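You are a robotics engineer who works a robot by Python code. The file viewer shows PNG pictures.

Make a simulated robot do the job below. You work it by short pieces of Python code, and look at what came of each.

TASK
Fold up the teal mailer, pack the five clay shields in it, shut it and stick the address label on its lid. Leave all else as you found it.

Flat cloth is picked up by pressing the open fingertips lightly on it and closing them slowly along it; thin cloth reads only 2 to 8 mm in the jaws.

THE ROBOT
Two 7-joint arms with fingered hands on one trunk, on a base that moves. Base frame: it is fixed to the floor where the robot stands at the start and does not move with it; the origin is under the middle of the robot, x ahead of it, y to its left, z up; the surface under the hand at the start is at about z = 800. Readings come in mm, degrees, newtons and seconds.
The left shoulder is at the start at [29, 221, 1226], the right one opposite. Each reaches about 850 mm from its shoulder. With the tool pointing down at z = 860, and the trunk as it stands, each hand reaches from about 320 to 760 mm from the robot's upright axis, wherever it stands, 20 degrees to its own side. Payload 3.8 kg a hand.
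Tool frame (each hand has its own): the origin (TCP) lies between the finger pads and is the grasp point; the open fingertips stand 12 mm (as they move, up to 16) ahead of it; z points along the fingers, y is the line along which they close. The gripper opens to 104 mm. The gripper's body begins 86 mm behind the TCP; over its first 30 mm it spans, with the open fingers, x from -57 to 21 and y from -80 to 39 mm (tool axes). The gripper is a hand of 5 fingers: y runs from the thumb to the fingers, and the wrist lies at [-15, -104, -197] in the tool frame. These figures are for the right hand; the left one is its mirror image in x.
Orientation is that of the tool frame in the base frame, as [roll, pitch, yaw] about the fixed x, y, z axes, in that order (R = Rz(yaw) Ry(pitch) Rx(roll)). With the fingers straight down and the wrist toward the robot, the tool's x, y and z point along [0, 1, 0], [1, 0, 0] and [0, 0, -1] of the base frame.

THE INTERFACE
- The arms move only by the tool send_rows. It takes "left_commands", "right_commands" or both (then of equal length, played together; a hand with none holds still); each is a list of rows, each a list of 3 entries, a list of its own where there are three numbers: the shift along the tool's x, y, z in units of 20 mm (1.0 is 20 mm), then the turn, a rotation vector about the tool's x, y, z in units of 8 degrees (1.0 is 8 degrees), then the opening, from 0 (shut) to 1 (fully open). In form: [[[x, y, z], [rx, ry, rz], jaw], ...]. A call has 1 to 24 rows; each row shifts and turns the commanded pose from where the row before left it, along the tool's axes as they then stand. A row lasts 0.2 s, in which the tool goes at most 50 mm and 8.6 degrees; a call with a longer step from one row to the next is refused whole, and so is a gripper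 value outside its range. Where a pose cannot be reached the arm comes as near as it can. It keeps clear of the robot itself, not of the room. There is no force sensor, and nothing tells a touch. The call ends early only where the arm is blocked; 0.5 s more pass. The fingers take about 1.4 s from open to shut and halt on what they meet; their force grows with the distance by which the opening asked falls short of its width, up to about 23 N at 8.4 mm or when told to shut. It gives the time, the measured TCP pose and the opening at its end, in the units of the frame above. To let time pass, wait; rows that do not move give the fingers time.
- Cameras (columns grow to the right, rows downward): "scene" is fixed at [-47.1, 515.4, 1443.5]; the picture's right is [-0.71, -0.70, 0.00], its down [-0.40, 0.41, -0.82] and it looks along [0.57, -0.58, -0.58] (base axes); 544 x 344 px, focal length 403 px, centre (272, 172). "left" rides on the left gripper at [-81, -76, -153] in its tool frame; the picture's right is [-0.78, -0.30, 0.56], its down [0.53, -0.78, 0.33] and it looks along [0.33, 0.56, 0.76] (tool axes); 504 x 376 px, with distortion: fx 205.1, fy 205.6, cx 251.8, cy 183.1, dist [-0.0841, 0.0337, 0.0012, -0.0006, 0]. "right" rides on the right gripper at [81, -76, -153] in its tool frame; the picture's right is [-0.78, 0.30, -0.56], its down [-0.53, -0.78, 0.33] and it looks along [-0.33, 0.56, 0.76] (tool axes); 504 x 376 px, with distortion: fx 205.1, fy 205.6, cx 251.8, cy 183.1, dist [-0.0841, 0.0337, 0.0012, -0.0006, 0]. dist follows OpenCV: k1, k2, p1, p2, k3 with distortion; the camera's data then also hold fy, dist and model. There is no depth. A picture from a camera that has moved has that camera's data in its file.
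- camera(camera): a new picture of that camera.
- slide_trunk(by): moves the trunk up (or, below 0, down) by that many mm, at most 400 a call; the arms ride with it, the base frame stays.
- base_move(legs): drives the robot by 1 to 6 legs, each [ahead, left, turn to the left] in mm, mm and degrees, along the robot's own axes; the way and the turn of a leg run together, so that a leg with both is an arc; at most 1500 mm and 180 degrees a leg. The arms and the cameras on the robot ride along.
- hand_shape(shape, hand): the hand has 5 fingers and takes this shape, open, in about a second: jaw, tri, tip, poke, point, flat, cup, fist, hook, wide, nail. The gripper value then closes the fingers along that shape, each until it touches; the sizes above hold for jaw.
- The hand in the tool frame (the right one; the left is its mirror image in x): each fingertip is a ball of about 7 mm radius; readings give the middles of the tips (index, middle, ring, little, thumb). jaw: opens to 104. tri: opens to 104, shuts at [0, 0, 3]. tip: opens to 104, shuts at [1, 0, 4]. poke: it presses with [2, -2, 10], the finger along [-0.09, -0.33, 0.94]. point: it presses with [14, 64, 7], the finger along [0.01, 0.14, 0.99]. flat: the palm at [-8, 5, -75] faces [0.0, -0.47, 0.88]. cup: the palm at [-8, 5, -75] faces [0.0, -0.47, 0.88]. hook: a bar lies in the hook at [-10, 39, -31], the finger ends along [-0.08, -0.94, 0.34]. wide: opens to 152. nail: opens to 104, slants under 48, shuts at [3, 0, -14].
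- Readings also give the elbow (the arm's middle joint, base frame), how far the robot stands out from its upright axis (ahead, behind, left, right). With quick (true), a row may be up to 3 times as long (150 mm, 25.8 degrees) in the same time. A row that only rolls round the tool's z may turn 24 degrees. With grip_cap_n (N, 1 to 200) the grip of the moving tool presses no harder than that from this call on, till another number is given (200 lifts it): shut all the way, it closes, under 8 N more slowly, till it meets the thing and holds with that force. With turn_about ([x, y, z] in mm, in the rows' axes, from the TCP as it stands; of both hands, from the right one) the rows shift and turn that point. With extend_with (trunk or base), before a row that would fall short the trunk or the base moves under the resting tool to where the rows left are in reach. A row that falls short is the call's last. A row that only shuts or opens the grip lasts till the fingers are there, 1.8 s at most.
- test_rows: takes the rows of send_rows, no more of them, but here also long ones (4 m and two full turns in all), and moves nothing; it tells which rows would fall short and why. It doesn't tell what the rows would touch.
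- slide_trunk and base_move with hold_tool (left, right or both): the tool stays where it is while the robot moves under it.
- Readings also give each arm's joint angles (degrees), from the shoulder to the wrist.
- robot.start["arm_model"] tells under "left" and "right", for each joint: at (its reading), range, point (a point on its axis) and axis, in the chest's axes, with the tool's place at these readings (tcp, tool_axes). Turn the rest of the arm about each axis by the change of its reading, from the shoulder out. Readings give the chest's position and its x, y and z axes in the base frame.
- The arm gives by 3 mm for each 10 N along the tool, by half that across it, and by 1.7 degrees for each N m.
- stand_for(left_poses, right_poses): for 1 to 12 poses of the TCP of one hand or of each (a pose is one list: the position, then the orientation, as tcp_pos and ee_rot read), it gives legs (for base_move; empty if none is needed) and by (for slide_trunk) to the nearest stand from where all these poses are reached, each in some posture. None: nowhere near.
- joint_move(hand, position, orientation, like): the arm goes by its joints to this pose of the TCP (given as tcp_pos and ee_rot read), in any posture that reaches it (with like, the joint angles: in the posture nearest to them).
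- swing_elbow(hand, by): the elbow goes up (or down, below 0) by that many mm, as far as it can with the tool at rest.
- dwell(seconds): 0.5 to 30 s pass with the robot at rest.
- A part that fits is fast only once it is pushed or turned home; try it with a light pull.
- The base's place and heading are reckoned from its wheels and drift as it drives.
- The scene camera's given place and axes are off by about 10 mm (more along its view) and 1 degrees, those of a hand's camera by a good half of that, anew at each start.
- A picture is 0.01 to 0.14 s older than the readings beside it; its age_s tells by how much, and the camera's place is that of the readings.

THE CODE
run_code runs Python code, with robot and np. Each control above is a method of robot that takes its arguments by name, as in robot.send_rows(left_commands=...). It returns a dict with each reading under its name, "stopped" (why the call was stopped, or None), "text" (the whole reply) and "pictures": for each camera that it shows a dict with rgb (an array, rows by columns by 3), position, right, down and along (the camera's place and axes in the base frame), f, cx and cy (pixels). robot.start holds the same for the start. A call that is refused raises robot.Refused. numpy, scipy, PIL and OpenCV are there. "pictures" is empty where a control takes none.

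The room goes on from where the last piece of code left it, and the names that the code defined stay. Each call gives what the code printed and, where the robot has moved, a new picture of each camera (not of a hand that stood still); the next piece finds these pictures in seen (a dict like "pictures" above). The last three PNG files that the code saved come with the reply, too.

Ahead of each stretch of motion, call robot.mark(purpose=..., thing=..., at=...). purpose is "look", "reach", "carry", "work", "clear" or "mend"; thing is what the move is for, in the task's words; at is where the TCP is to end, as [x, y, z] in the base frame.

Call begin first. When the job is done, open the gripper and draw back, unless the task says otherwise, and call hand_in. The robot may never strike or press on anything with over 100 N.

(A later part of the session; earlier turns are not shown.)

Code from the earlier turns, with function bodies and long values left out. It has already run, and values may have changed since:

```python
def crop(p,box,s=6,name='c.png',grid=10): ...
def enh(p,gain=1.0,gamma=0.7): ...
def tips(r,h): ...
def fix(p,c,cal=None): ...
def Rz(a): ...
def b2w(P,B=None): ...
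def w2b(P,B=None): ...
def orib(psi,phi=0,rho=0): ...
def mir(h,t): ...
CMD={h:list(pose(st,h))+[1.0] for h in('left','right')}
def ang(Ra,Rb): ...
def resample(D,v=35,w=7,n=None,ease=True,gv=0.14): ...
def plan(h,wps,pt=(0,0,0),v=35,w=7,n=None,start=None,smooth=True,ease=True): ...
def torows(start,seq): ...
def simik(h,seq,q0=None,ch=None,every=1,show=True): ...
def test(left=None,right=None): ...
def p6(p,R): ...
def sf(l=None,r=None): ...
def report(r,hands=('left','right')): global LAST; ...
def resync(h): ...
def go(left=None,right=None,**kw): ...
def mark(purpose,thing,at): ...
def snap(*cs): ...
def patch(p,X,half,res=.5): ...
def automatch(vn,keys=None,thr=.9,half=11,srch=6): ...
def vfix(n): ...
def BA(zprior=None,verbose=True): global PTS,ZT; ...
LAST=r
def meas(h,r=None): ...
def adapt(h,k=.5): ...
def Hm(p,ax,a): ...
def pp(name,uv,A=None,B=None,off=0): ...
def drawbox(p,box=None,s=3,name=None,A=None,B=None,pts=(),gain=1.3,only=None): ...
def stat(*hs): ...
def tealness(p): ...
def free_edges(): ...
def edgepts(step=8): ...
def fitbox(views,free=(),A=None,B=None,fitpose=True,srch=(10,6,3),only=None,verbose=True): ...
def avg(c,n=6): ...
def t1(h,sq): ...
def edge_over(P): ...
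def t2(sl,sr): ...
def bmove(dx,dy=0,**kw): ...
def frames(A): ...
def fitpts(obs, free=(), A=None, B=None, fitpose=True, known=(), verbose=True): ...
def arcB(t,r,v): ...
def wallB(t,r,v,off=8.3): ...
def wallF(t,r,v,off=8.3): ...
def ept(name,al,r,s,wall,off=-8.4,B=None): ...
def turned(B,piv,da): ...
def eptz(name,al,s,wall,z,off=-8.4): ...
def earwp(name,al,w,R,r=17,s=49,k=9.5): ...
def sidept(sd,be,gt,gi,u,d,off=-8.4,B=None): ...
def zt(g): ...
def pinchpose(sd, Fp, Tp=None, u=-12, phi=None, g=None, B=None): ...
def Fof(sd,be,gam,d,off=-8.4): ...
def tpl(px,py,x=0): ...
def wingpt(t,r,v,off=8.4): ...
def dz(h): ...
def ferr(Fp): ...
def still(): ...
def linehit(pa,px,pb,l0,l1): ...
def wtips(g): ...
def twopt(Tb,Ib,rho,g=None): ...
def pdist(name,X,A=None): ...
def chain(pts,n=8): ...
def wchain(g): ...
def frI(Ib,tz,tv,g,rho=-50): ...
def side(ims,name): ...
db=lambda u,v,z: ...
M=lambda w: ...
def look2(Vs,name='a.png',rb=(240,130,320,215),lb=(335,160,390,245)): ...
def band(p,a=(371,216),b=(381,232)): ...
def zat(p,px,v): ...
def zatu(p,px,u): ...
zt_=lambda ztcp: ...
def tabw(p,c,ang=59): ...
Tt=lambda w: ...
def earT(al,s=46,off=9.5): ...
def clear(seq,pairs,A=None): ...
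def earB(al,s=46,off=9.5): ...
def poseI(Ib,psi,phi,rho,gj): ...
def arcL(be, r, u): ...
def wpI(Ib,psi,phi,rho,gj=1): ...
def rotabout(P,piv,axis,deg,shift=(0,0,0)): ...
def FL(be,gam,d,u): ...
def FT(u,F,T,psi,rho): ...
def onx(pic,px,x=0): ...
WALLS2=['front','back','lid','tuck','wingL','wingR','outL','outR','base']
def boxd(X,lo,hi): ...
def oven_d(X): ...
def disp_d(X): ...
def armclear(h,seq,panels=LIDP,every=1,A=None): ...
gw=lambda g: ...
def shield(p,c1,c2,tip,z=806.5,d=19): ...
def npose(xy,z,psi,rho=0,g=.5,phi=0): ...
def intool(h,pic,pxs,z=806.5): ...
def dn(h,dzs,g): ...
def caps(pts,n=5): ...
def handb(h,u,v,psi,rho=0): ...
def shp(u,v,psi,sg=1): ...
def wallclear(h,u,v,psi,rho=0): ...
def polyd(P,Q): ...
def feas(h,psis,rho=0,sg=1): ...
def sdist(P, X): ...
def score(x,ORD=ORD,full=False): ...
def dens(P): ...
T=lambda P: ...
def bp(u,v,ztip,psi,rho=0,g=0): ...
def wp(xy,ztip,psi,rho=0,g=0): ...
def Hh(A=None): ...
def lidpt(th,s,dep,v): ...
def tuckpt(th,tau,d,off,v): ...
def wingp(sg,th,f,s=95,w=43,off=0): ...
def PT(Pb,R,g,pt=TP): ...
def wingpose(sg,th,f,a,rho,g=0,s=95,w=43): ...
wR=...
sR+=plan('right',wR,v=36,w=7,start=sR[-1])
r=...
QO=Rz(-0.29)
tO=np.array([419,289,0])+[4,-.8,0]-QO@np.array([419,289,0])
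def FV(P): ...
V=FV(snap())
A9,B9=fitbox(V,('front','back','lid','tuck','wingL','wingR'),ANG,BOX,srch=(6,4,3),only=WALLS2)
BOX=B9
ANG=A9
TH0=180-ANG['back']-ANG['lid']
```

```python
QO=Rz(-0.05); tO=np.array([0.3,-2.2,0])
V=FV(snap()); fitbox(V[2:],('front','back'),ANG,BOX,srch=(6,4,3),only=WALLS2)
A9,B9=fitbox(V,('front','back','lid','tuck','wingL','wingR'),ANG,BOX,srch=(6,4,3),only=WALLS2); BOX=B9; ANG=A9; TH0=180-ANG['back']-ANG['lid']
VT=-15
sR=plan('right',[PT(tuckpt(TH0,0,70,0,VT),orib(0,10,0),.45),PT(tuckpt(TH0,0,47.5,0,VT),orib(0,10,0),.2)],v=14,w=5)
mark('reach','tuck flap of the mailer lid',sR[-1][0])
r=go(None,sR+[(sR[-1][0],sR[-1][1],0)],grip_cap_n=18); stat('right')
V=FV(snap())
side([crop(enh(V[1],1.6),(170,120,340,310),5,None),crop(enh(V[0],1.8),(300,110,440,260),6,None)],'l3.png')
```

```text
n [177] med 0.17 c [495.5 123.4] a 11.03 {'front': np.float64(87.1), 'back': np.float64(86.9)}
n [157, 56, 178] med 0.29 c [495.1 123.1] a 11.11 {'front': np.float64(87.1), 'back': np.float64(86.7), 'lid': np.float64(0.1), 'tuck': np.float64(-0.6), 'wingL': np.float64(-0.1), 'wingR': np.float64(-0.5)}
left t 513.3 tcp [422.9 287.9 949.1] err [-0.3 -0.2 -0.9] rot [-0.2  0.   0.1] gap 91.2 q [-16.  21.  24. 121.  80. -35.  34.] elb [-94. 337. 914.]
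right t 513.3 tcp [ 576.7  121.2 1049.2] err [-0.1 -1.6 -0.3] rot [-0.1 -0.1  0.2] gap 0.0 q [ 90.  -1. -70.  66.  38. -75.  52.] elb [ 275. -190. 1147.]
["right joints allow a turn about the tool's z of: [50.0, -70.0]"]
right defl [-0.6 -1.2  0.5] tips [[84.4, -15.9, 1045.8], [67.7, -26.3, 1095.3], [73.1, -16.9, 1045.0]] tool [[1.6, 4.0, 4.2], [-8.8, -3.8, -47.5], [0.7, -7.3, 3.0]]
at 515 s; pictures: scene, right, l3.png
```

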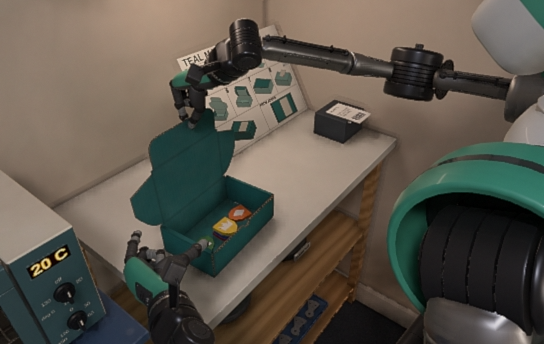

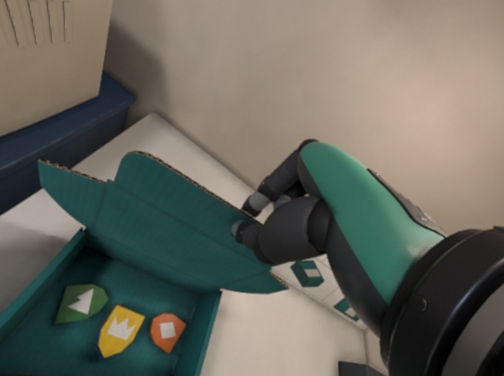

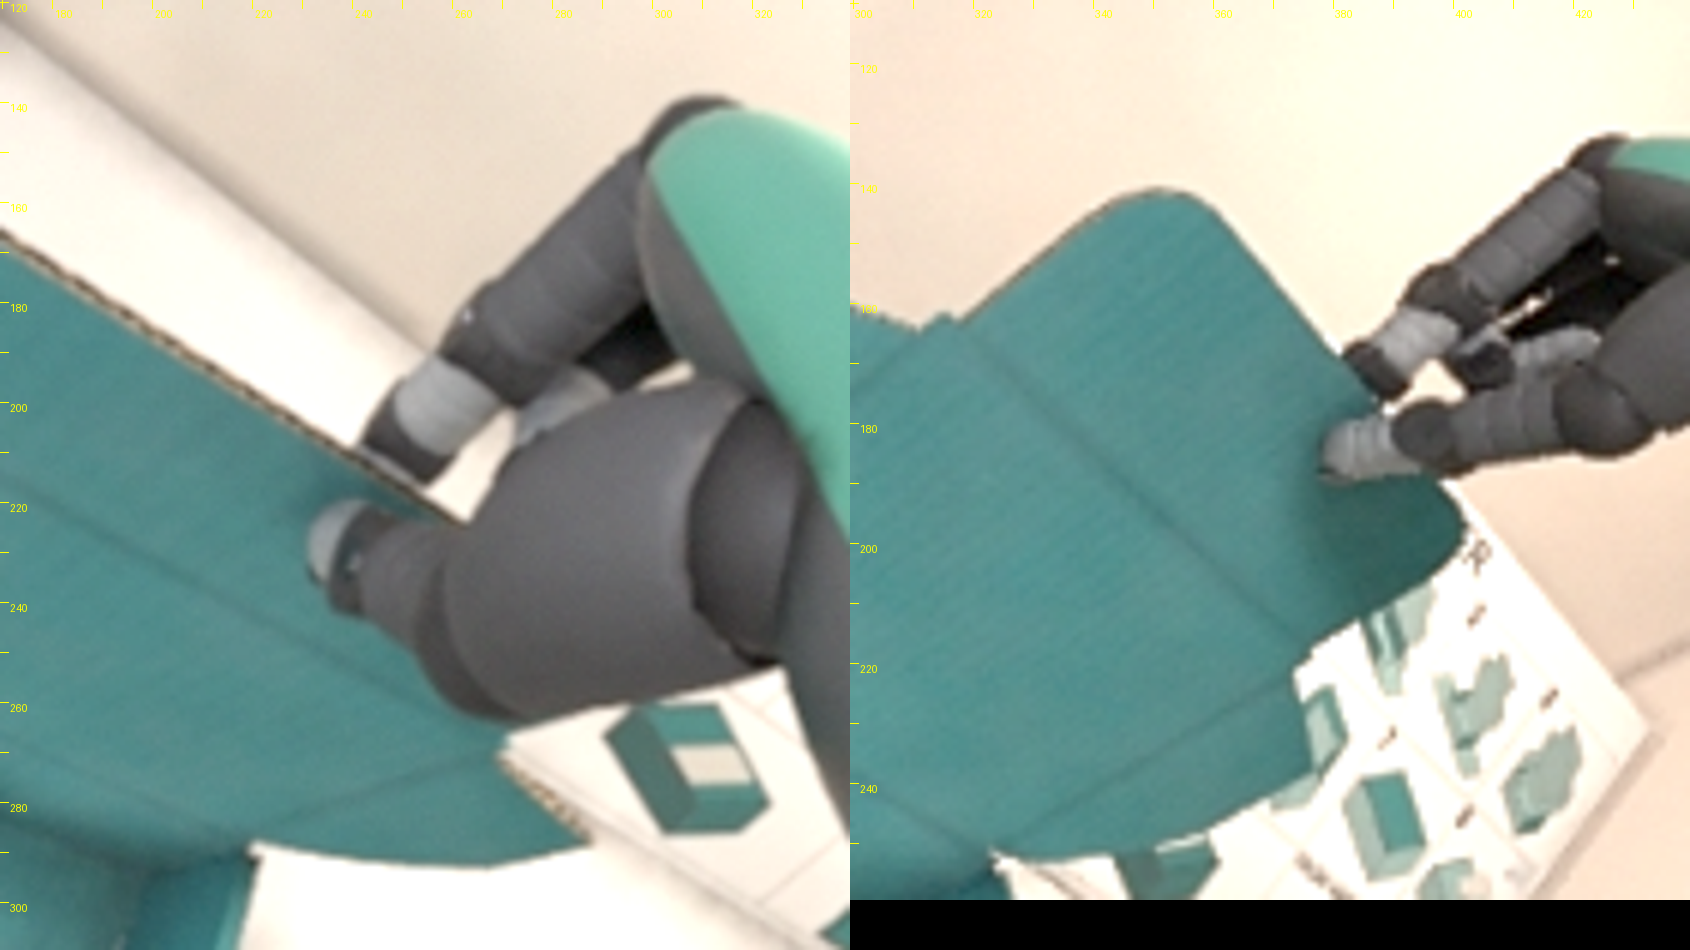

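```python
dn1=np.array([0,0,-1.5])
W=[PT(tuckpt(TH0,t,47.5,0,VT)+dn1,orib(0,f,0),0) for t,f in ((12,20),(28,32),(48,46),(68,56),(85,62))]
sR=plan('right',W,v=11,w=6); t2(None,sR)
mark('work','tuck flap of the mailer lid',sR[-1][0])
r=go(None,sR); stat('right')
V=FV(snap())
A9,B9=fitbox(V,('front','back','lid','tuck'),dict(ANG,tuck=85),BOX,srch=(8,5,3),only=WALLS2)
side([drawbox(V[2],(110,80,300,300),4,None,A9,B9,gain=1.6,only=WALLS2),drawbox(V[0],(180,100,440,376),3,None,A9,B9,gain=1.6,only=WALLS2)],'l3.png')
```

```text
11 ['every row is in reach']
left t 519.7 tcp [421.4 287.4 950.8] err [-1.8 -0.7  0.8] rot [-0.2 -0.1  0.1] gap 91.2 q [-16.  21.  24. 121.  80. -35.  33.] elb [-94. 337. 914.]
right t 519.7 tcp [ 522.8  110.5 1012.5] err [-2.5 -2.2  7.1] rot [ 0.3 -0.9  0.2] gap 0.0 q [ 73.  15. -93.  98. -36. -74.  99.] elb [ 247. -271. 1055.]
["right joints allow a turn about the tool's z of: [100.0, -360.0]"]
right defl [-3.1 -1.3  6.7] tips [[30.3, -16.0, 1014.2], [-29.1, -27.4, 1037.7], [23.8, -18.3, 1004.8]] tool [[1.6, 4.0, 4.2], [-9.5, -2.1, -59.5], [-0.6, -7.3, 2.6]]
n [172, 51, 161] med 0.40 c [495.4 123. ] a 11.01 {'front': np.float64(87.3), 'back': np.float64(85.2), 'lid': np.float64(4.7), 'tuck': np.float64(77.9)}
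at 521 s; pictures: scene, right, l3.png
```

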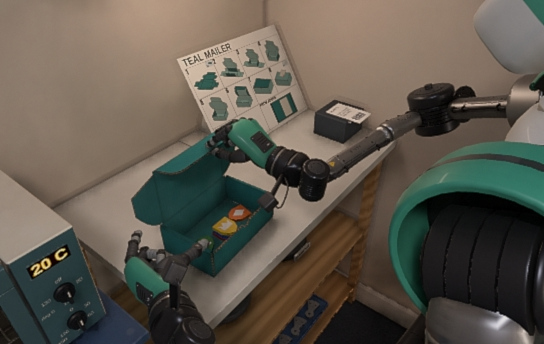

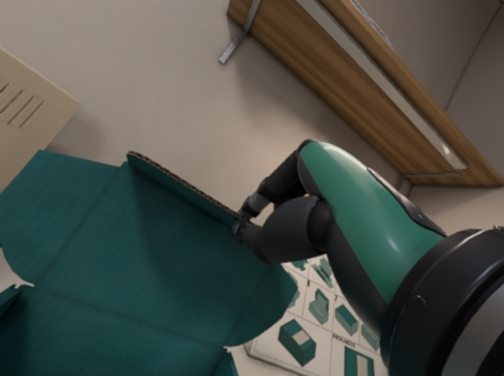

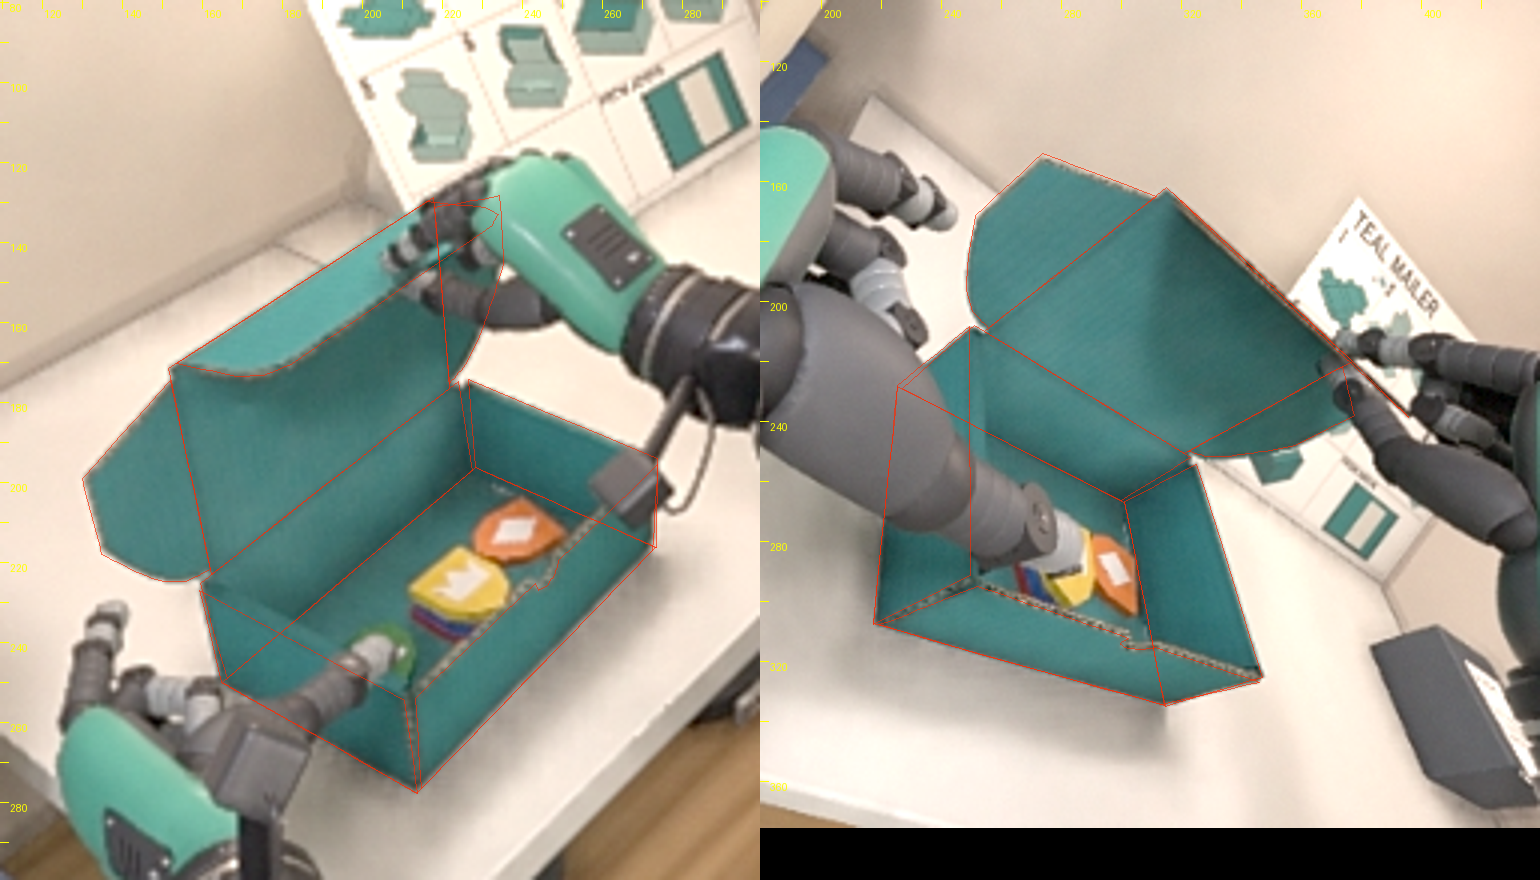

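```python
BOX=B9
def PI(Pb,R,g,sx=1): return (b2w(Pb)-R@np.array([sx*1.3,6+51*g,3.8]),R,g)
TH1=92
W=[PI(tuckpt(TH1,t,48,-8,VT),orib(0,f,0),g) for t,f,g in ((86,62,.15),(100,62,.35),(114,62,.48),(122,62,.55))]
sR=plan('right',W,v=9,w=6); print(len(sR))
mark('work','tuck flap of the mailer lid',sR[-1][0])
r=go(None,sR); stat('right')
V=FV(snap())
A9,B9=fitbox(V,('front','back','lid','tuck'),dict(ANG,tuck=112),BOX,srch=(8,5,3),only=WALLS2)
side([drawbox(V[2],(110,80,300,300),4,None,A9,B9,gain=1.6,only=WALLS2),drawbox(V[0],(180,100,440,376),3,None,A9,B9,gain=1.6,only=WALLS2)],'l3.png')
```

```text
8
left t 524.0 tcp [421.6 287.9 950.4] err [-1.6 -0.2  0.4] rot [-0.2  0.   0.1] gap 91.2 q [-16.  21.  23. 121.  80. -35.  33.] elb [-92. 338. 914.]
right t 524.0 tcp [505.6 110.  955.8] err [-3.2  1.   2.8] rot [ 0.  -0.7  0.2] gap 59.9 q [ 68.  14. -98.  95. -42. -76. 104.] elb [ 236. -263. 1030.]
["right joints allow a turn about the tool's z of: [100.0, -130.0]"]
right defl [-3.   1.   3.1] tips [[28.7, -14.6, 992.6], [-35.7, -23.8, 973.8], [-6.7, -14.7, 921.3]] tool [[-0.1, 42.4, 1.9], [-9.0, -3.9, -46.7], [0.1, -37.2, 3.1]]
n [169, 86, 186] med 0.34 c [496.  123.2] a 11.10 {'front': np.float64(87.1), 'back': np.float64(86.6), 'lid': np.float64(3.9), 'tuck': np.float64(100.9)}
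at 525 s; pictures: scene, right, l3.png
```

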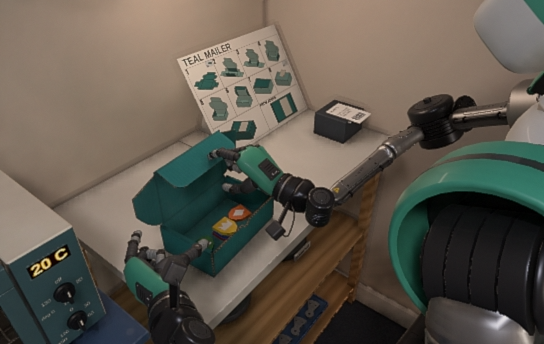

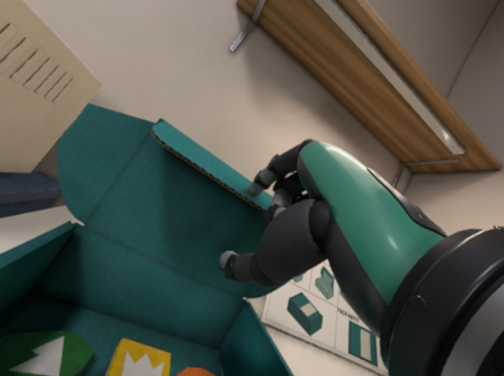

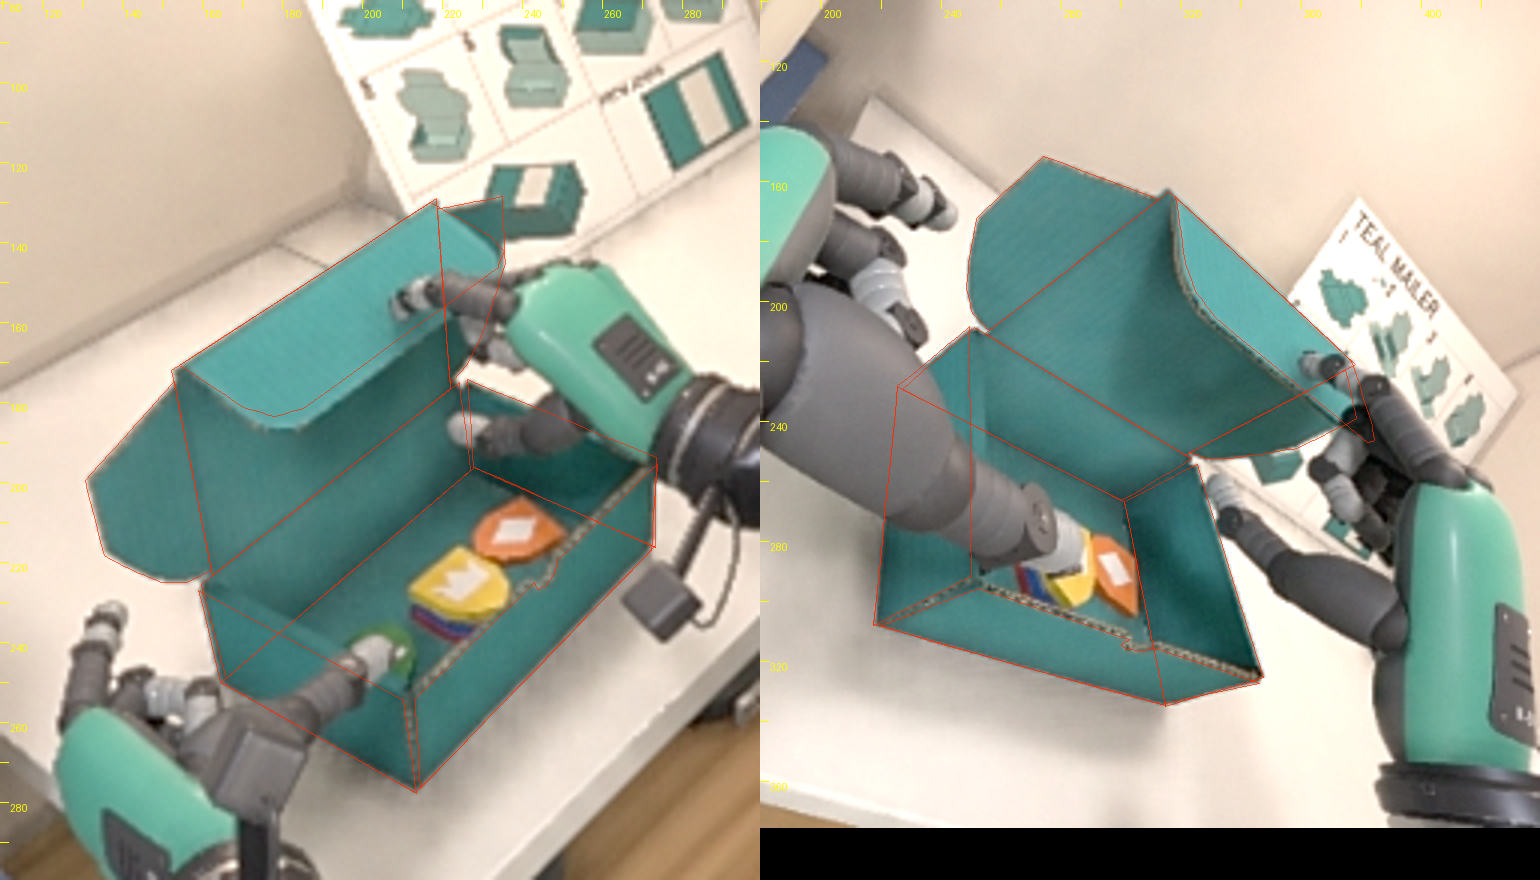

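```python
W=[PI(tuckpt(TH1,t,47,-8,VT),orib(0,62,0),.55) for t in (132,141)]
sR=plan('right',W,n=3)
mark('work','tuck flap of the mailer lid',sR[-1][0])
r=go(None,sR); stat('right')
V=FV(snap())
A9,B9=fitbox(V,('front','back','lid','tuck'),dict(ANG,tuck=125),BOX,srch=(8,5,3),only=WALLS2)
side([drawbox(V[2],(110,80,300,300),4,None,A9,B9,gain=1.6,only=WALLS2),drawbox(V[0],(180,100,440,376),3,None,A9,B9,gain=1.6,only=WALLS2)],'l3.png')
```

```text
left t 527.1 tcp [421.5 287.7 950.5] err [-1.7 -0.4  0.5] rot [-0.2 -0.1  0.1] gap 91.2 q [-16.  21.  23. 121.  81. -35.  33.] elb [-92. 338. 914.]
right t 527.1 tcp [513.9 111.6 942.5] err [-3.4  1.   2.7] rot [ 0.2 -0.9  0.2] gap 57.4 q [ 67.  13. -98.  91. -44. -75. 106.] elb [ 235. -258. 1024.]
["right joints allow a turn about the tool's z of: [100.0, -130.0]"]
right defl [-3.3  1.1  2.9] tips [[34.3, -14.5, 973.3], [-27.3, -23.8, 960.3], [2.8, -15.1, 909.3]] tool [[0.1, 35.7, 2.2], [-9.0, -3.9, -46.7], [-0.4, -35.6, 3.3]]
n [164, 62, 182] med 0.37 c [496.1 123. ] a 10.93 {'front': np.float64(87.1), 'back': np.float64(85.6), 'lid': np.float64(2.4), 'tuck': np.float64(90.5)}
at 529 s; pictures: scene, right, l3.png
```

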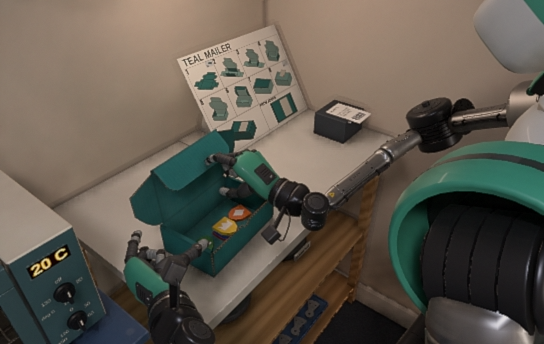

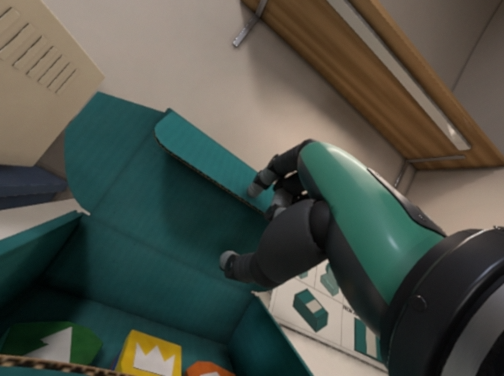

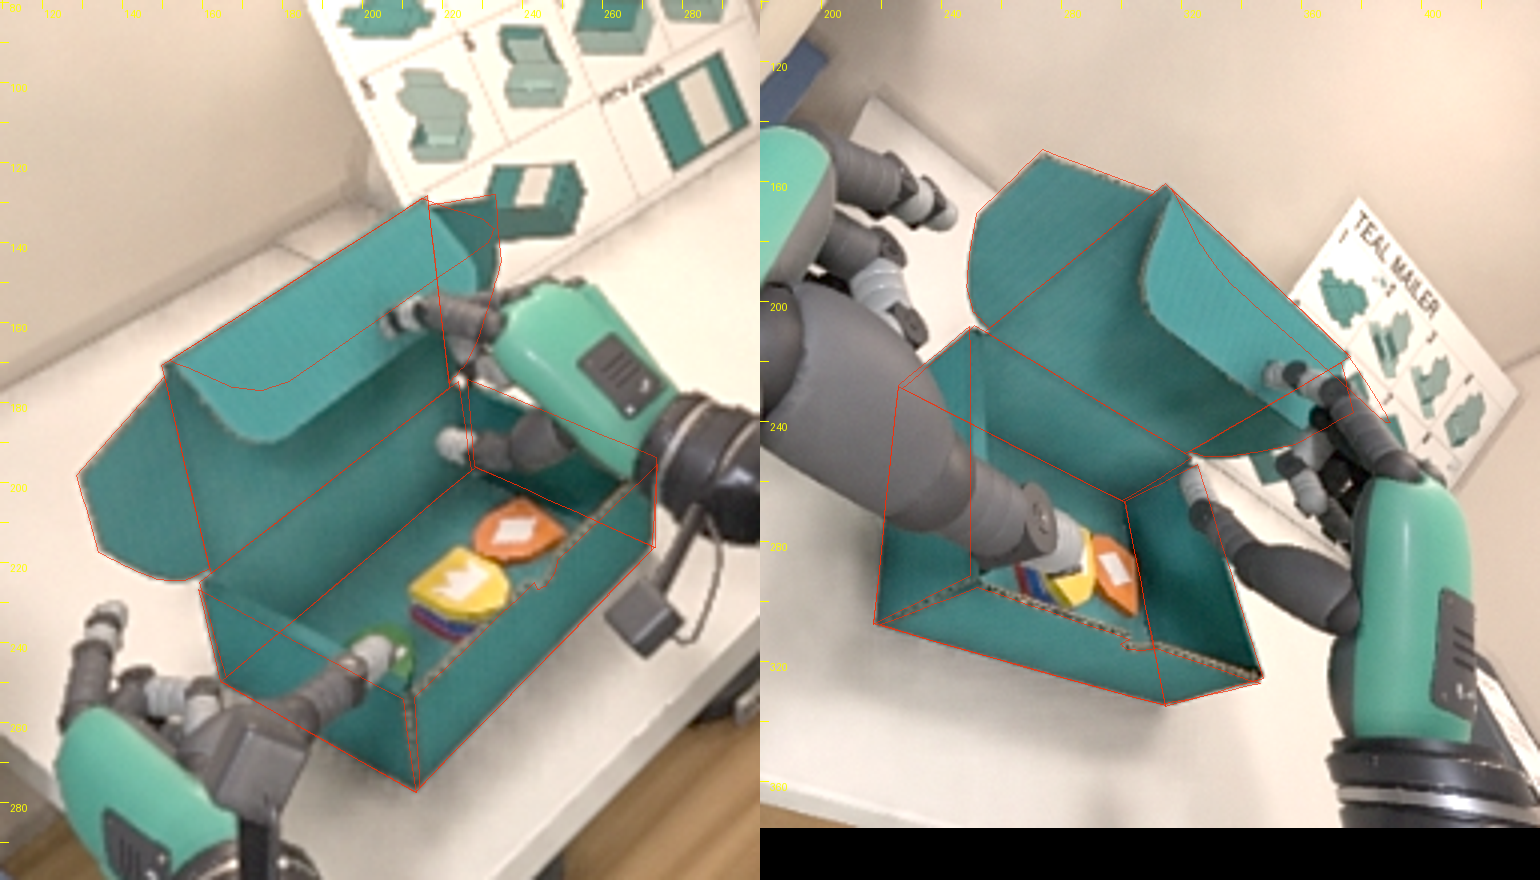

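```python
BOX=dict(c=np.array([495.8,123,0]),a=11.0); ANG=dict(ANG,back=86.7,lid=1,tuck=72); TH0=92.5
def tipmodel(g):
    return {'idx':caps([(1.3,6+51*g,3.8,7),(2,13+45*g,-14,7.5),(5,27+22*g,-36,8.5),(10,29,-78,11)]),
     'th':caps([(0,-7-52*g,3,7.5),(0,-13-39*g,-16,9),(0,-24-17*g,-49,14),(0,-42,-95,18)]),
     'curl':np.vstack([caps([(-10,7,-29,8),(-10,37,-26,8.5),(-8,30,-78,10)]),caps([(-26,3,-36,8),(-26,33,-32,8.5),(-27,28,-76,10)]),caps([(-40,0,-44,7),(-42,25,-42,8),(-46,22,-75,11)])]),
     'body':np.vstack([caps([(0,20,-85,18),(-2,-45,-140,22),(-15,-104,-197,42)]),caps([(-40,15,-85,18),(-32,-45,-140,22)])]),'cam':caps([(81,-76,-153,24),(15,-100,-185,12)])}
def tclear(h,seq,panels,As=None,n=3,skip=()):
    sx=1 if h=='right' else -1
    for i,(p,R,g) in enumerate(seq):
        A=ANG if As is None else As[i]; out=[]
        for k,H in tipmodel(g).items():
            X=p+(H[:,:3]*[sx,1,1])@R.T
            d={n_:(pdist(n_,X,A)-H[:,3]-1.25).min() for n_ in panels if (k,n_[:4]) not in skip}; d['oven']=(oven_d(X)-H[:,3]).min(); d['disp']=(disp_d(X)-H[:,3]).min(); d['table']=(X[:,2]-H[:,3]-800).min()
            out+=[(int(round(v)),k,n_) for n_,v in d.items()]
        print(i,w2b(p).round(),'%.2f'%g,sorted(out)[:n])
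def wingI(sg,th,f,a,rho,g,s=95,w=45,off=-8): return PI(wingp(sg,th,f,s,w,off),orib(sg*a,0,-sg*rho),g,-sg)
def AA(th,f,tau=72): return dict(ANG,lid=180-ANG['back']-th,wingL=f,wingR=f,tuck=tau)
PAN=['lid','tuck','wingL','wingR','front','topL','topR','outL','outR']
wRa=[PI(tuckpt(TH0,115,50,-8,VT),orib(0,60,0),.55),PI(tuckpt(TH0,88,58,-8,VT-4),orib(0,54,4),.55),PI(tuckpt(TH0,80,85,-8,VT-30),orib(-2,44,14),.55),(b2w((5,-140,985)),orib(-12,15,48),.6),(b2w((58,-178,968)),orib(-20,0,65),.6),wingpose(-1,TH0,0,20,65,.3,95,45)]
sR=plan('right',wRa,v=22,w=7)
wLa=[(b2w((20,170,960)),orib(26,0,-70),.75),(b2w((62,163,964)),orib(24,0,-66),.6),wingpose(1,TH0,0,20,65,.3,95,45)]
sL=plan('left',wLa,n=10)
tclear('right',sR,PAN); tclear('left',sL,PAN); t2(sL,sR)
for th,f,a,rho,g in ((TH0,60,55,62,.15),(TH0,100,56,62,.25),(70,100,56,64,.25),(55,100,56,66,.25),(45,100,56,68,.25),(45,100,50,72,.25)):
    tclear('left',[wingI(1,th,f,a,rho,g)],PAN,[AA(th,f)],n=5)
```

```text
0 [ 13. -16. 949.] 0.55 [(17, 'idx', 'tuck'), (18, 'curl', 'tuck'), (34, 'idx', 'lid')]
1 [  3. -17. 968.] 0.55 [(5, 'idx', 'tuck'), (10, 'curl', 'tuck'), (43, 'idx', 'lid')]
2 [ -5. -19. 987.] 0.55 [(-3, 'idx', 'tuck'), (17, 'curl', 'tuck'), (51, 'idx', 'lid')]
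3 [-21. -28. 999.] 0.55 [(7, 'idx', 'tuck'), (32, 'curl', 'tuck'), (67, 'idx', 'lid')]
4 [ -32.  -41. 1004.] 0.55 [(16, 'idx', 'tuck'), (40, 'curl', 'tuck'), (77, 'idx', 'lid')]
5 [ -32.  -56. 1003.] 0.56 [(15, 'idx', 'tuck'), (37, 'curl', 'tuck'), (75, 'idx', 'lid')]
6 [ -29.  -72. 1001.] 0.57 [(12, 'idx', 'tuck'), (37, 'curl', 'tuck'), (69, 'idx', 'lid')]
7 [-24. -90. 998.] 0.58 [(14, 'idx', 'tuck'), (39, 'curl', 'tuck'), (61, 'idx', 'lid')]
8 [ -16. -108.  994.] 0.58 [(25, 'idx', 'tuck'), (50, 'curl', 'tuck'), (53, 'idx', 'wingR')]
9 [  -6. -125.  989.] 0.59 [(38, 'idx', 'tuck'), (43, 'idx', 'wingR'), (53, 'idx', 'lid')]
10 [   5. -140.  985.] 0.60 [(31, 'idx', 'wingR'), (52, 'curl', 'wingR'), (54, 'idx', 'tuck')]
11 [  20. -154.  980.] 0.60 [(17, 'idx', 'wingR'), (44, 'curl', 'wingR'), (62, 'idx', 'lid')]
12 [  36. -166.  975.] 0.60 [(14, 'idx', 'wingR'), (44, 'curl', 'wingR'), (64, 'th', 'wingR')]
13 [  54. -177.  969.] 0.60 [(26, 'idx', 'wingR'), (48, 'curl', 'wingR'), (48, 'th', 'wingR')]
14 [  63. -174.  966.] 0.50 [(24, 'idx', 'wingR'), (34, 'th', 'wingR'), (43, 'curl', 'wingR')]
15 [  70. -156.  965.] 0.37 [(12, 'idx', 'wingR'), (19, 'th', 'wingR'), (24, 'curl', 'wingR')]
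16 [  74. -146.  964.] 0.30 [(11, 'idx', 'wingR'), (13, 'curl', 'wingR'), (13, 'th', 'wingR')]
0 [-30. 175. 952.] 0.96 [(41, 'curl', 'oven'), (42, 'body', 'oven'), (42, 'idx', 'oven')]
1 [-11. 174. 955.] 0.88 [(30, 'body', 'oven'), (31, 'curl', 'oven'), (33, 'idx', 'oven')]
2 [  8. 172. 958.] 0.80 [(20, 'body', 'oven'), (25, 'curl', 'oven'), (31, 'idx', 'oven')]
3 [ 28. 169. 961.] 0.72 [(13, 'body', 'oven'), (21, 'idx', 'wingL'), (23, 'curl', 'oven')]
4 [ 47. 166. 963.] 0.66 [(10, 'body', 'oven'), (17, 'idx', 'wingL'), (24, 'curl', 'oven')]
5 [ 63. 163. 964.] 0.58 [(7, 'body', 'oven'), (21, 'idx', 'wingL'), (25, 'curl', 'oven')]
6 [ 67. 160. 964.] 0.50 [(8, 'body', 'oven'), (18, 'idx', 'wingL'), (27, 'curl', 'oven')]
7 [ 70. 155. 964.] 0.42 [(9, 'body', 'oven'), (15, 'idx', 'wingL'), (22, 'th', 'wingL')]
8 [ 72. 149. 964.] 0.34 [(11, 'body', 'oven'), (12, 'idx', 'wingL'), (16, 'curl', 'wingL')]
9 [ 74. 146. 964.] 0.30 [(11, 'idx', 'wingL'), (13, 'body', 'oven'), (13, 'curl', 'wingL')]
17 ['every row is in reach']
0 [ 29. 118. 965.] 0.15 [(0, 'idx', 'wingL'), (11, 'th', 'wingL'), (13, 'curl', 'wingL'), (37, 'idx', 'lid'), (43, 'th', 'tuck')]
0 [ 16.  84. 966.] 0.25 [(0, 'idx', 'wingL'), (15, 'th', 'wingL'), (22, 'curl', 'wingL'), (37, 'idx', 'lid'), (38, 'idx', 'tuck')]
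0 [-18.  84. 943.] 0.25 [(0, 'idx', 'wingL'), (14, 'th', 'wingL'), (20, 'curl', 'wingL'), (27, 'th', 'tuck'), (33, 'idx', 'tuck')]
0 [-35.  84. 920.] 0.25 [(0, 'idx', 'wingL'), (14, 'th', 'tuck'), (14, 'th', 'wingL'), (20, 'curl', 'wingL'), (26, 'curl', 'outL')]
0 [-42.  84. 903.] 0.25 [(0, 'idx', 'wingL'), (7, 'th', 'tuck'), (14, 'th', 'wingL'), (15, 'curl', 'outL'), (16, 'curl', 'topL')]
0 [-44.  85. 903.] 0.25 [(0, 'idx', 'wingL'), (11, 'th', 'tuck'), (13, 'curl', 'outL'), (13, 'curl', 'topL'), (13, 'th', 'wingL')]
at 531 s; pictures: scene
```

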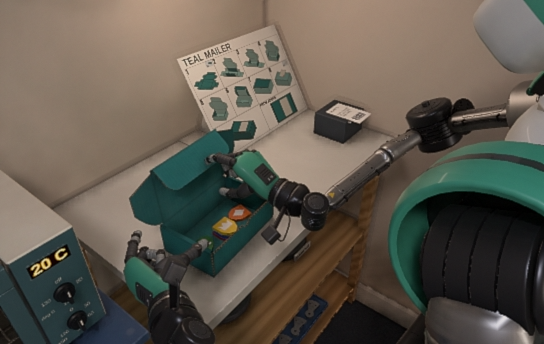

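```python
wRa[-2:]=[(b2w((56,-172,968)),orib(-24,0,65),.6),wingpose(-1,TH0,3,22,65,.3,95,45)]
sR=plan('right',wRa,v=22,w=7)
wLa=[(b2w((20,168,960)),orib(30,0,-70),.75),(b2w((60,160,964)),orib(28,0,-66),.6),wingpose(1,TH0,3,22,65,.3,95,45)]
sL=plan('left',wLa,n=10); sL=[tuple(CMD['left'])]*(len(sR)-10)+sL
tclear('left',sL[-7:],PAN,n=2)
mark('reach','wings of the mailer lid',sR[-1][0])
r=go(sL,sR); stat()
V=FV(snap())
A9,B9=fitbox(V,('front','back','lid','tuck','wingL','wingR'),ANG,BOX,srch=(8,5,3),only=WALLS2)
side([drawbox(V[0],(170,100,370,300),4,None,A9,B9,gain=1.6,only=WALLS2,pts=tips(LAST,'left')[::4]),drawbox(V[1],(140,100,340,300),4,None,A9,B9,gain=1.6,only=WALLS2,pts=tips(LAST,'right')[::4])],'l3.png')
```

```text
0 [ 27. 167. 961.] 0.73 [(20, 'body', 'oven'), (23, 'idx', 'wingL')]
1 [ 46. 163. 963.] 0.66 [(16, 'idx', 'wingL'), (18, 'body', 'oven')]
2 [ 61. 160. 964.] 0.58 [(16, 'body', 'oven'), (18, 'idx', 'wingL')]
3 [ 65. 157. 964.] 0.50 [(15, 'body', 'oven'), (15, 'idx', 'wingL')]
4 [ 68. 153. 964.] 0.42 [(12, 'idx', 'wingL'), (17, 'body', 'oven')]
5 [ 70. 148. 964.] 0.34 [(10, 'idx', 'wingL'), (17, 'body', 'oven')]
6 [ 71. 146. 964.] 0.30 [(9, 'idx', 'wingL'), (14, 'curl', 'wingL')]
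left t 535.4 tcp [536.8 279.3 964.3] err [-1.  -0.3  0.1] rot [-0.2  0.3  0.3] gap 33.8 q [ 12.  28.  10. 107.  51. -48.  53.] elb [ 41. 366. 920.]
right t 535.4 tcp [592.6  -8.5 965.4] err [-0.8 -2.1  1.2] rot [-0.2 -0.3 -0. ] gap 33.8 q [ 71.  39. -77.  86.  48. -16.  98.] elb [ 207. -384. 1075.]
["left joints allow a turn about the tool's z of: [20.0, -150.0]", "right joints allow a turn about the tool's z of: [110.0, -90.0]"]
left defl [-0.8 -0.3  0.2] tips [[94.4, 150.2, 963.5], [48.3, 188.1, 976.6], [47.2, 133.4, 963.6]] tool [[-1.5, 24.3, 4.8], [9.0, -4.1, -48.3], [-0.3, -25.8, 2.7]]
right defl [-0.3 -2.6  1.4] tips [[92.3, -152.3, 964.9], [49.0, -188.8, 977.0], [48.1, -136.4, 964.4]] tool [[1.2, 22.5, 3.9], [-9.0, -3.9, -46.7], [0.1, -24.4, 2.3]]
n [118, 73, 199] med 0.41 c [496.8 123.6] a 11.11 {'front': np.float64(86.2), 'back': np.float64(88.0), 'lid': np.float64(-1.3), 'tuck': np.float64(71.3), 'wingL': np.float64(2.4), 'wingR': np.float64(-1.5)}
at 535 s; pictures: scene, right, left, l3.png
```

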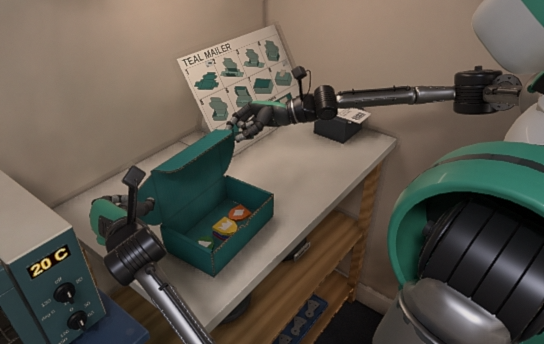

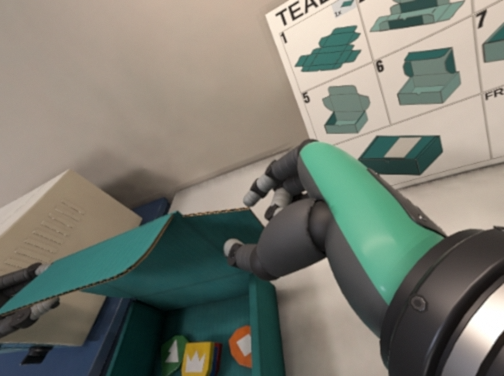

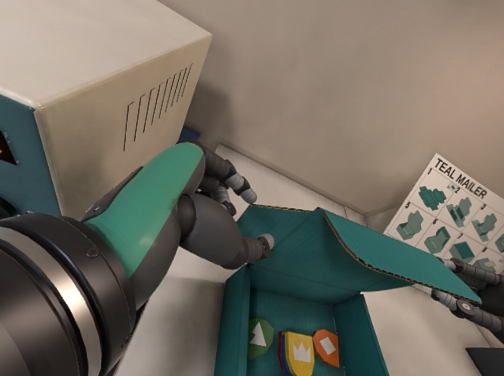

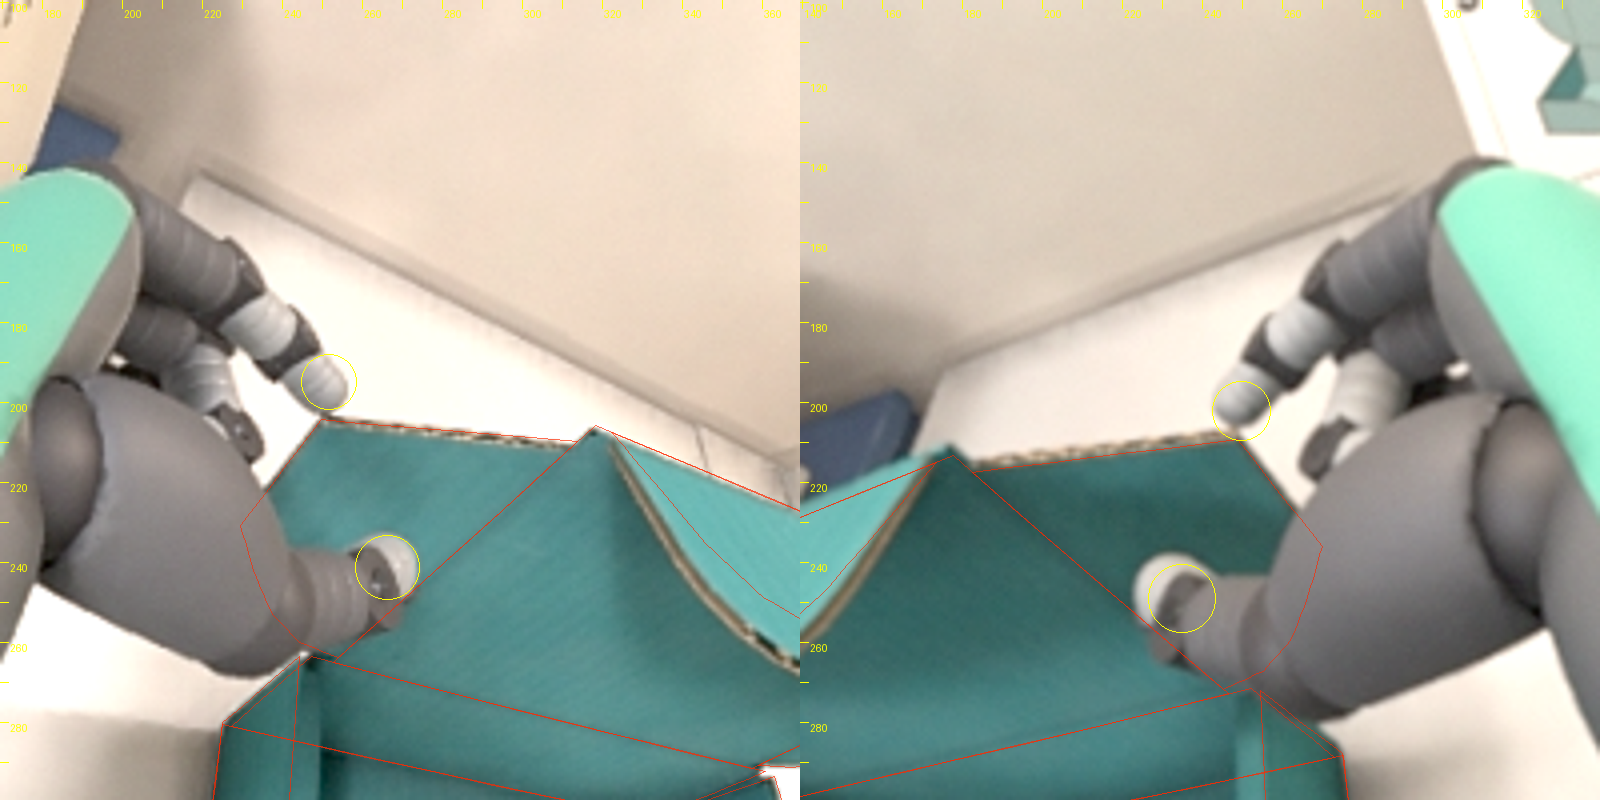

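```python
BOX=B9; ANG=dict(A9,tuck=77,wingL=0,wingR=0); TH0=93
def both(fn,**kw):
    sL=plan('left',fn(1),**kw); kw2=dict(kw,n=len(sL)); sR=plan('right',fn(-1),**kw2); return sL,sR
OFF={1:db(.8,.3,0),-1:db(.3,2.2,-1.2)}
def wP(sg,*a,**k):
    p_,R_,g=wingpose(sg,*a,**k); return (p_+OFF[sg],R_,g)
sL,sR=both(lambda sg:[wP(sg,TH0,8,22,65,.12,91,43),wP(sg,TH0,17,22,65,0,91,43)],n=3,ease=False)
mark('work','wings of the mailer lid',sR[-1][0])
r=go(sL+[sL[-1]]*2,sR+[sR[-1]]*2,grip_cap_n=14); stat()
V=FV(snap())
A9,B9=fitbox(V,('back','lid','wingL','wingR'),dict(ANG,wingL=15,wingR=15),BOX,srch=(8,5,3),only=WALLS2)
side([drawbox(V[0],(170,130,370,300),4,None,A9,B9,gain=1.6,only=WALLS2),drawbox(V[1],(140,130,340,300),4,None,A9,B9,gain=1.6,only=WALLS2)],'l3.png')
```

```text
left t 537.6 tcp [528.6 273.3 961.3] err [-0.4 -1.6  0.5] rot [-0.2  0.3  0.1] gap 0.1 q [ 10.  28.  10. 109.  51. -48.  54.] elb [ 29. 362. 917.]
right t 537.6 tcp [581.9  -4.7 959.7] err [-0.9 -2.9  0.1] rot [-0.2 -0.3 -0.1] gap 2.6 q [ 68.  39. -74.  89.  43. -18. 100.] elb [ 202. -384. 1058.]
["left joints allow a turn about the tool's z of: [20.0, -140.0]", "right joints allow a turn about the tool's z of: [120.0, -90.0]"]
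left defl [-0.1 -1.   0.8] tips [[64.2, 136.9, 961.9], [36.3, 189.1, 976.5], [52.6, 136.7, 960.5]] tool [[-2.7, 2.4, 4.4], [9.0, -3.9, -55.1], [0.4, -8.4, 1.2]]
right defl [-0.8 -2.6  0.8] tips [[69.1, -143.1, 958.9], [37.1, -186.3, 972.7], [57.6, -140.6, 958.7]] tool [[0.6, 9.8, 3.2], [-9.0, -3.5, -49.8], [-0.4, -1.8, 1.5]]
n [116, 83, 195] med 0.42 c [489.2 120.6] a 11.81 {'back': np.float64(86.3), 'lid': np.float64(1.7), 'wingL': np.float64(7.8), 'wingR': np.float64(5.0)}
at 538 s; pictures: scene, right, left, l3.png
```

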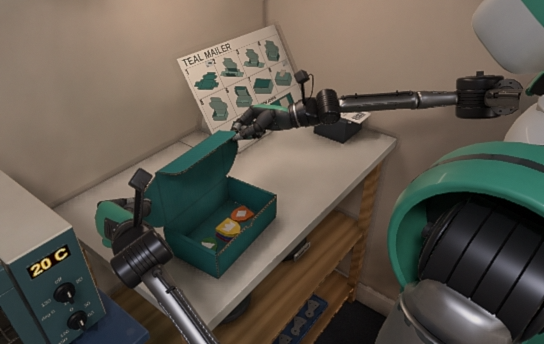

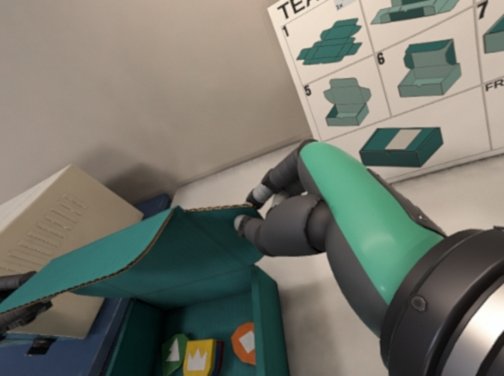

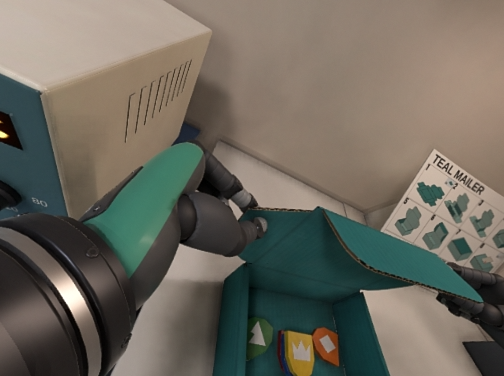

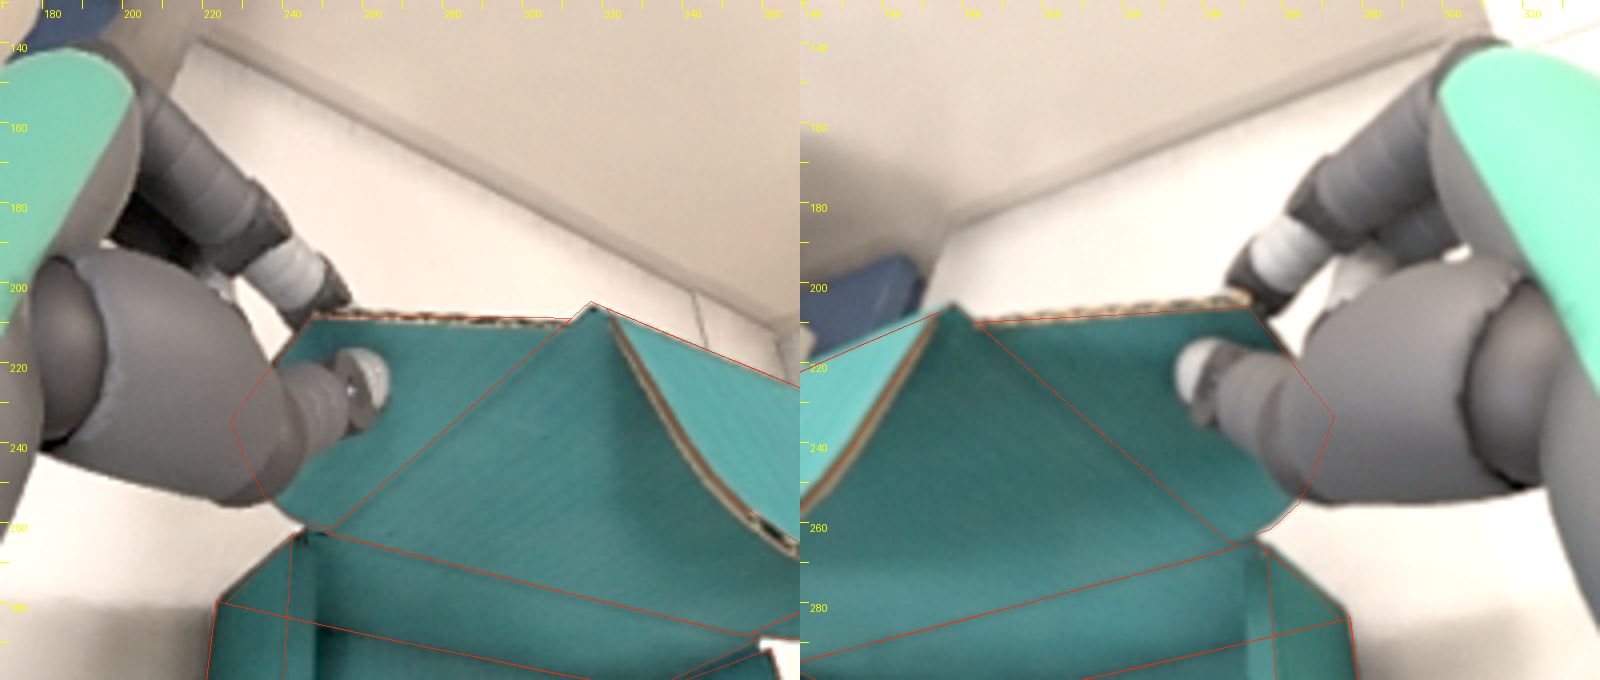

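```python
BOX=B9; ANG=dict(ANG,back=86.5); TH0=92
OFF={1:db(0,-.5,0),-1:db(0,2.5,-1.2)}
for sg,h in((1,'left'),(-1,'right')): print(w2b(CMD[h][0]).round(1),w2b(wP(sg,TH0,8,22,65,0,91,43)[0]).round(1))
sL,sR=both(lambda sg:[wP(sg,TH0,20,37,65,0,91,42),wP(sg,TH0,36,49,64,0,91,42),wP(sg,TH0,54,57,63,0,91,42)],v=8,w=5)
print(len(sL)); t2(sL,sR)
mark('work','wings of the mailer lid',sR[-1][0])
r=go(sL,sR); stat()
V=FV(snap())
A9,B9=fitbox(V,('back','lid','wingL','wingR'),dict(ANG,wingL=48,wingR=48),BOX,srch=(10,6,3),only=WALLS2)
side([drawbox(V[0],(170,130,400,330),4,None,A9,B9,gain=1.6,only=WALLS2),drawbox(V[1],(110,130,340,330),4,None,A9,B9,gain=1.6,only=WALLS2)],'l3.png')
```

```text
[ 70.6 142.9 960.8] [ 66.7 142.8 960.3]
[  66.6 -139.   959.6] [  66.7 -140.8  959.1]
9
9 ['every row is in reach']
left t 539.9 tcp [498.1 250.9 962.8] err [-1.9  2.   1.4] rot [-0.   0.   0.4] gap 0.1 q [  4.  10.  -4. 127. -21. -62. 102.] elb [  4. 270. 881.]
right t 539.9 tcp [550.5   5.3 961.1] err [ 0.4 -4.   0.9] rot [ 0.3 -0.1 -0.2] gap 2.8 q [ 44.  23. -54. 106. -12. -66. 132.] elb [ 164. -314.  961.]
["left joints allow a turn about the tool's z of: [330.0, -90.0]", "right joints allow a turn about the tool's z of: [120.0, -210.0]"]
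left defl [-0.6  1.9  1.9] tips [[41.3, 126.6, 963.3], [-13.4, 155.1, 980.8], [32.0, 118.3, 961.9]] tool [[-2.5, 3.9, 3.8], [9.8, -1.6, -58.9], [0.3, -8.1, 1.4]]
right defl [-0.  -4.5  1.8] tips [[45.4, -132.4, 960.2], [-12.5, -153.7, 979.8], [36.4, -124.1, 960.1]] tool [[0.9, 10.7, 3.7], [-8.7, -2.7, -58.9], [-0.6, -1.1, 1.0]]
n [77, 70, 141] med 0.47 c [487.3 120.2] a 11.70 {'back': np.float64(87.8), 'lid': np.float64(-1.0), 'wingL': np.float64(56.6), 'wingR': np.float64(45.8)}
at 540 s; pictures: scene, right, left, l3.png
```

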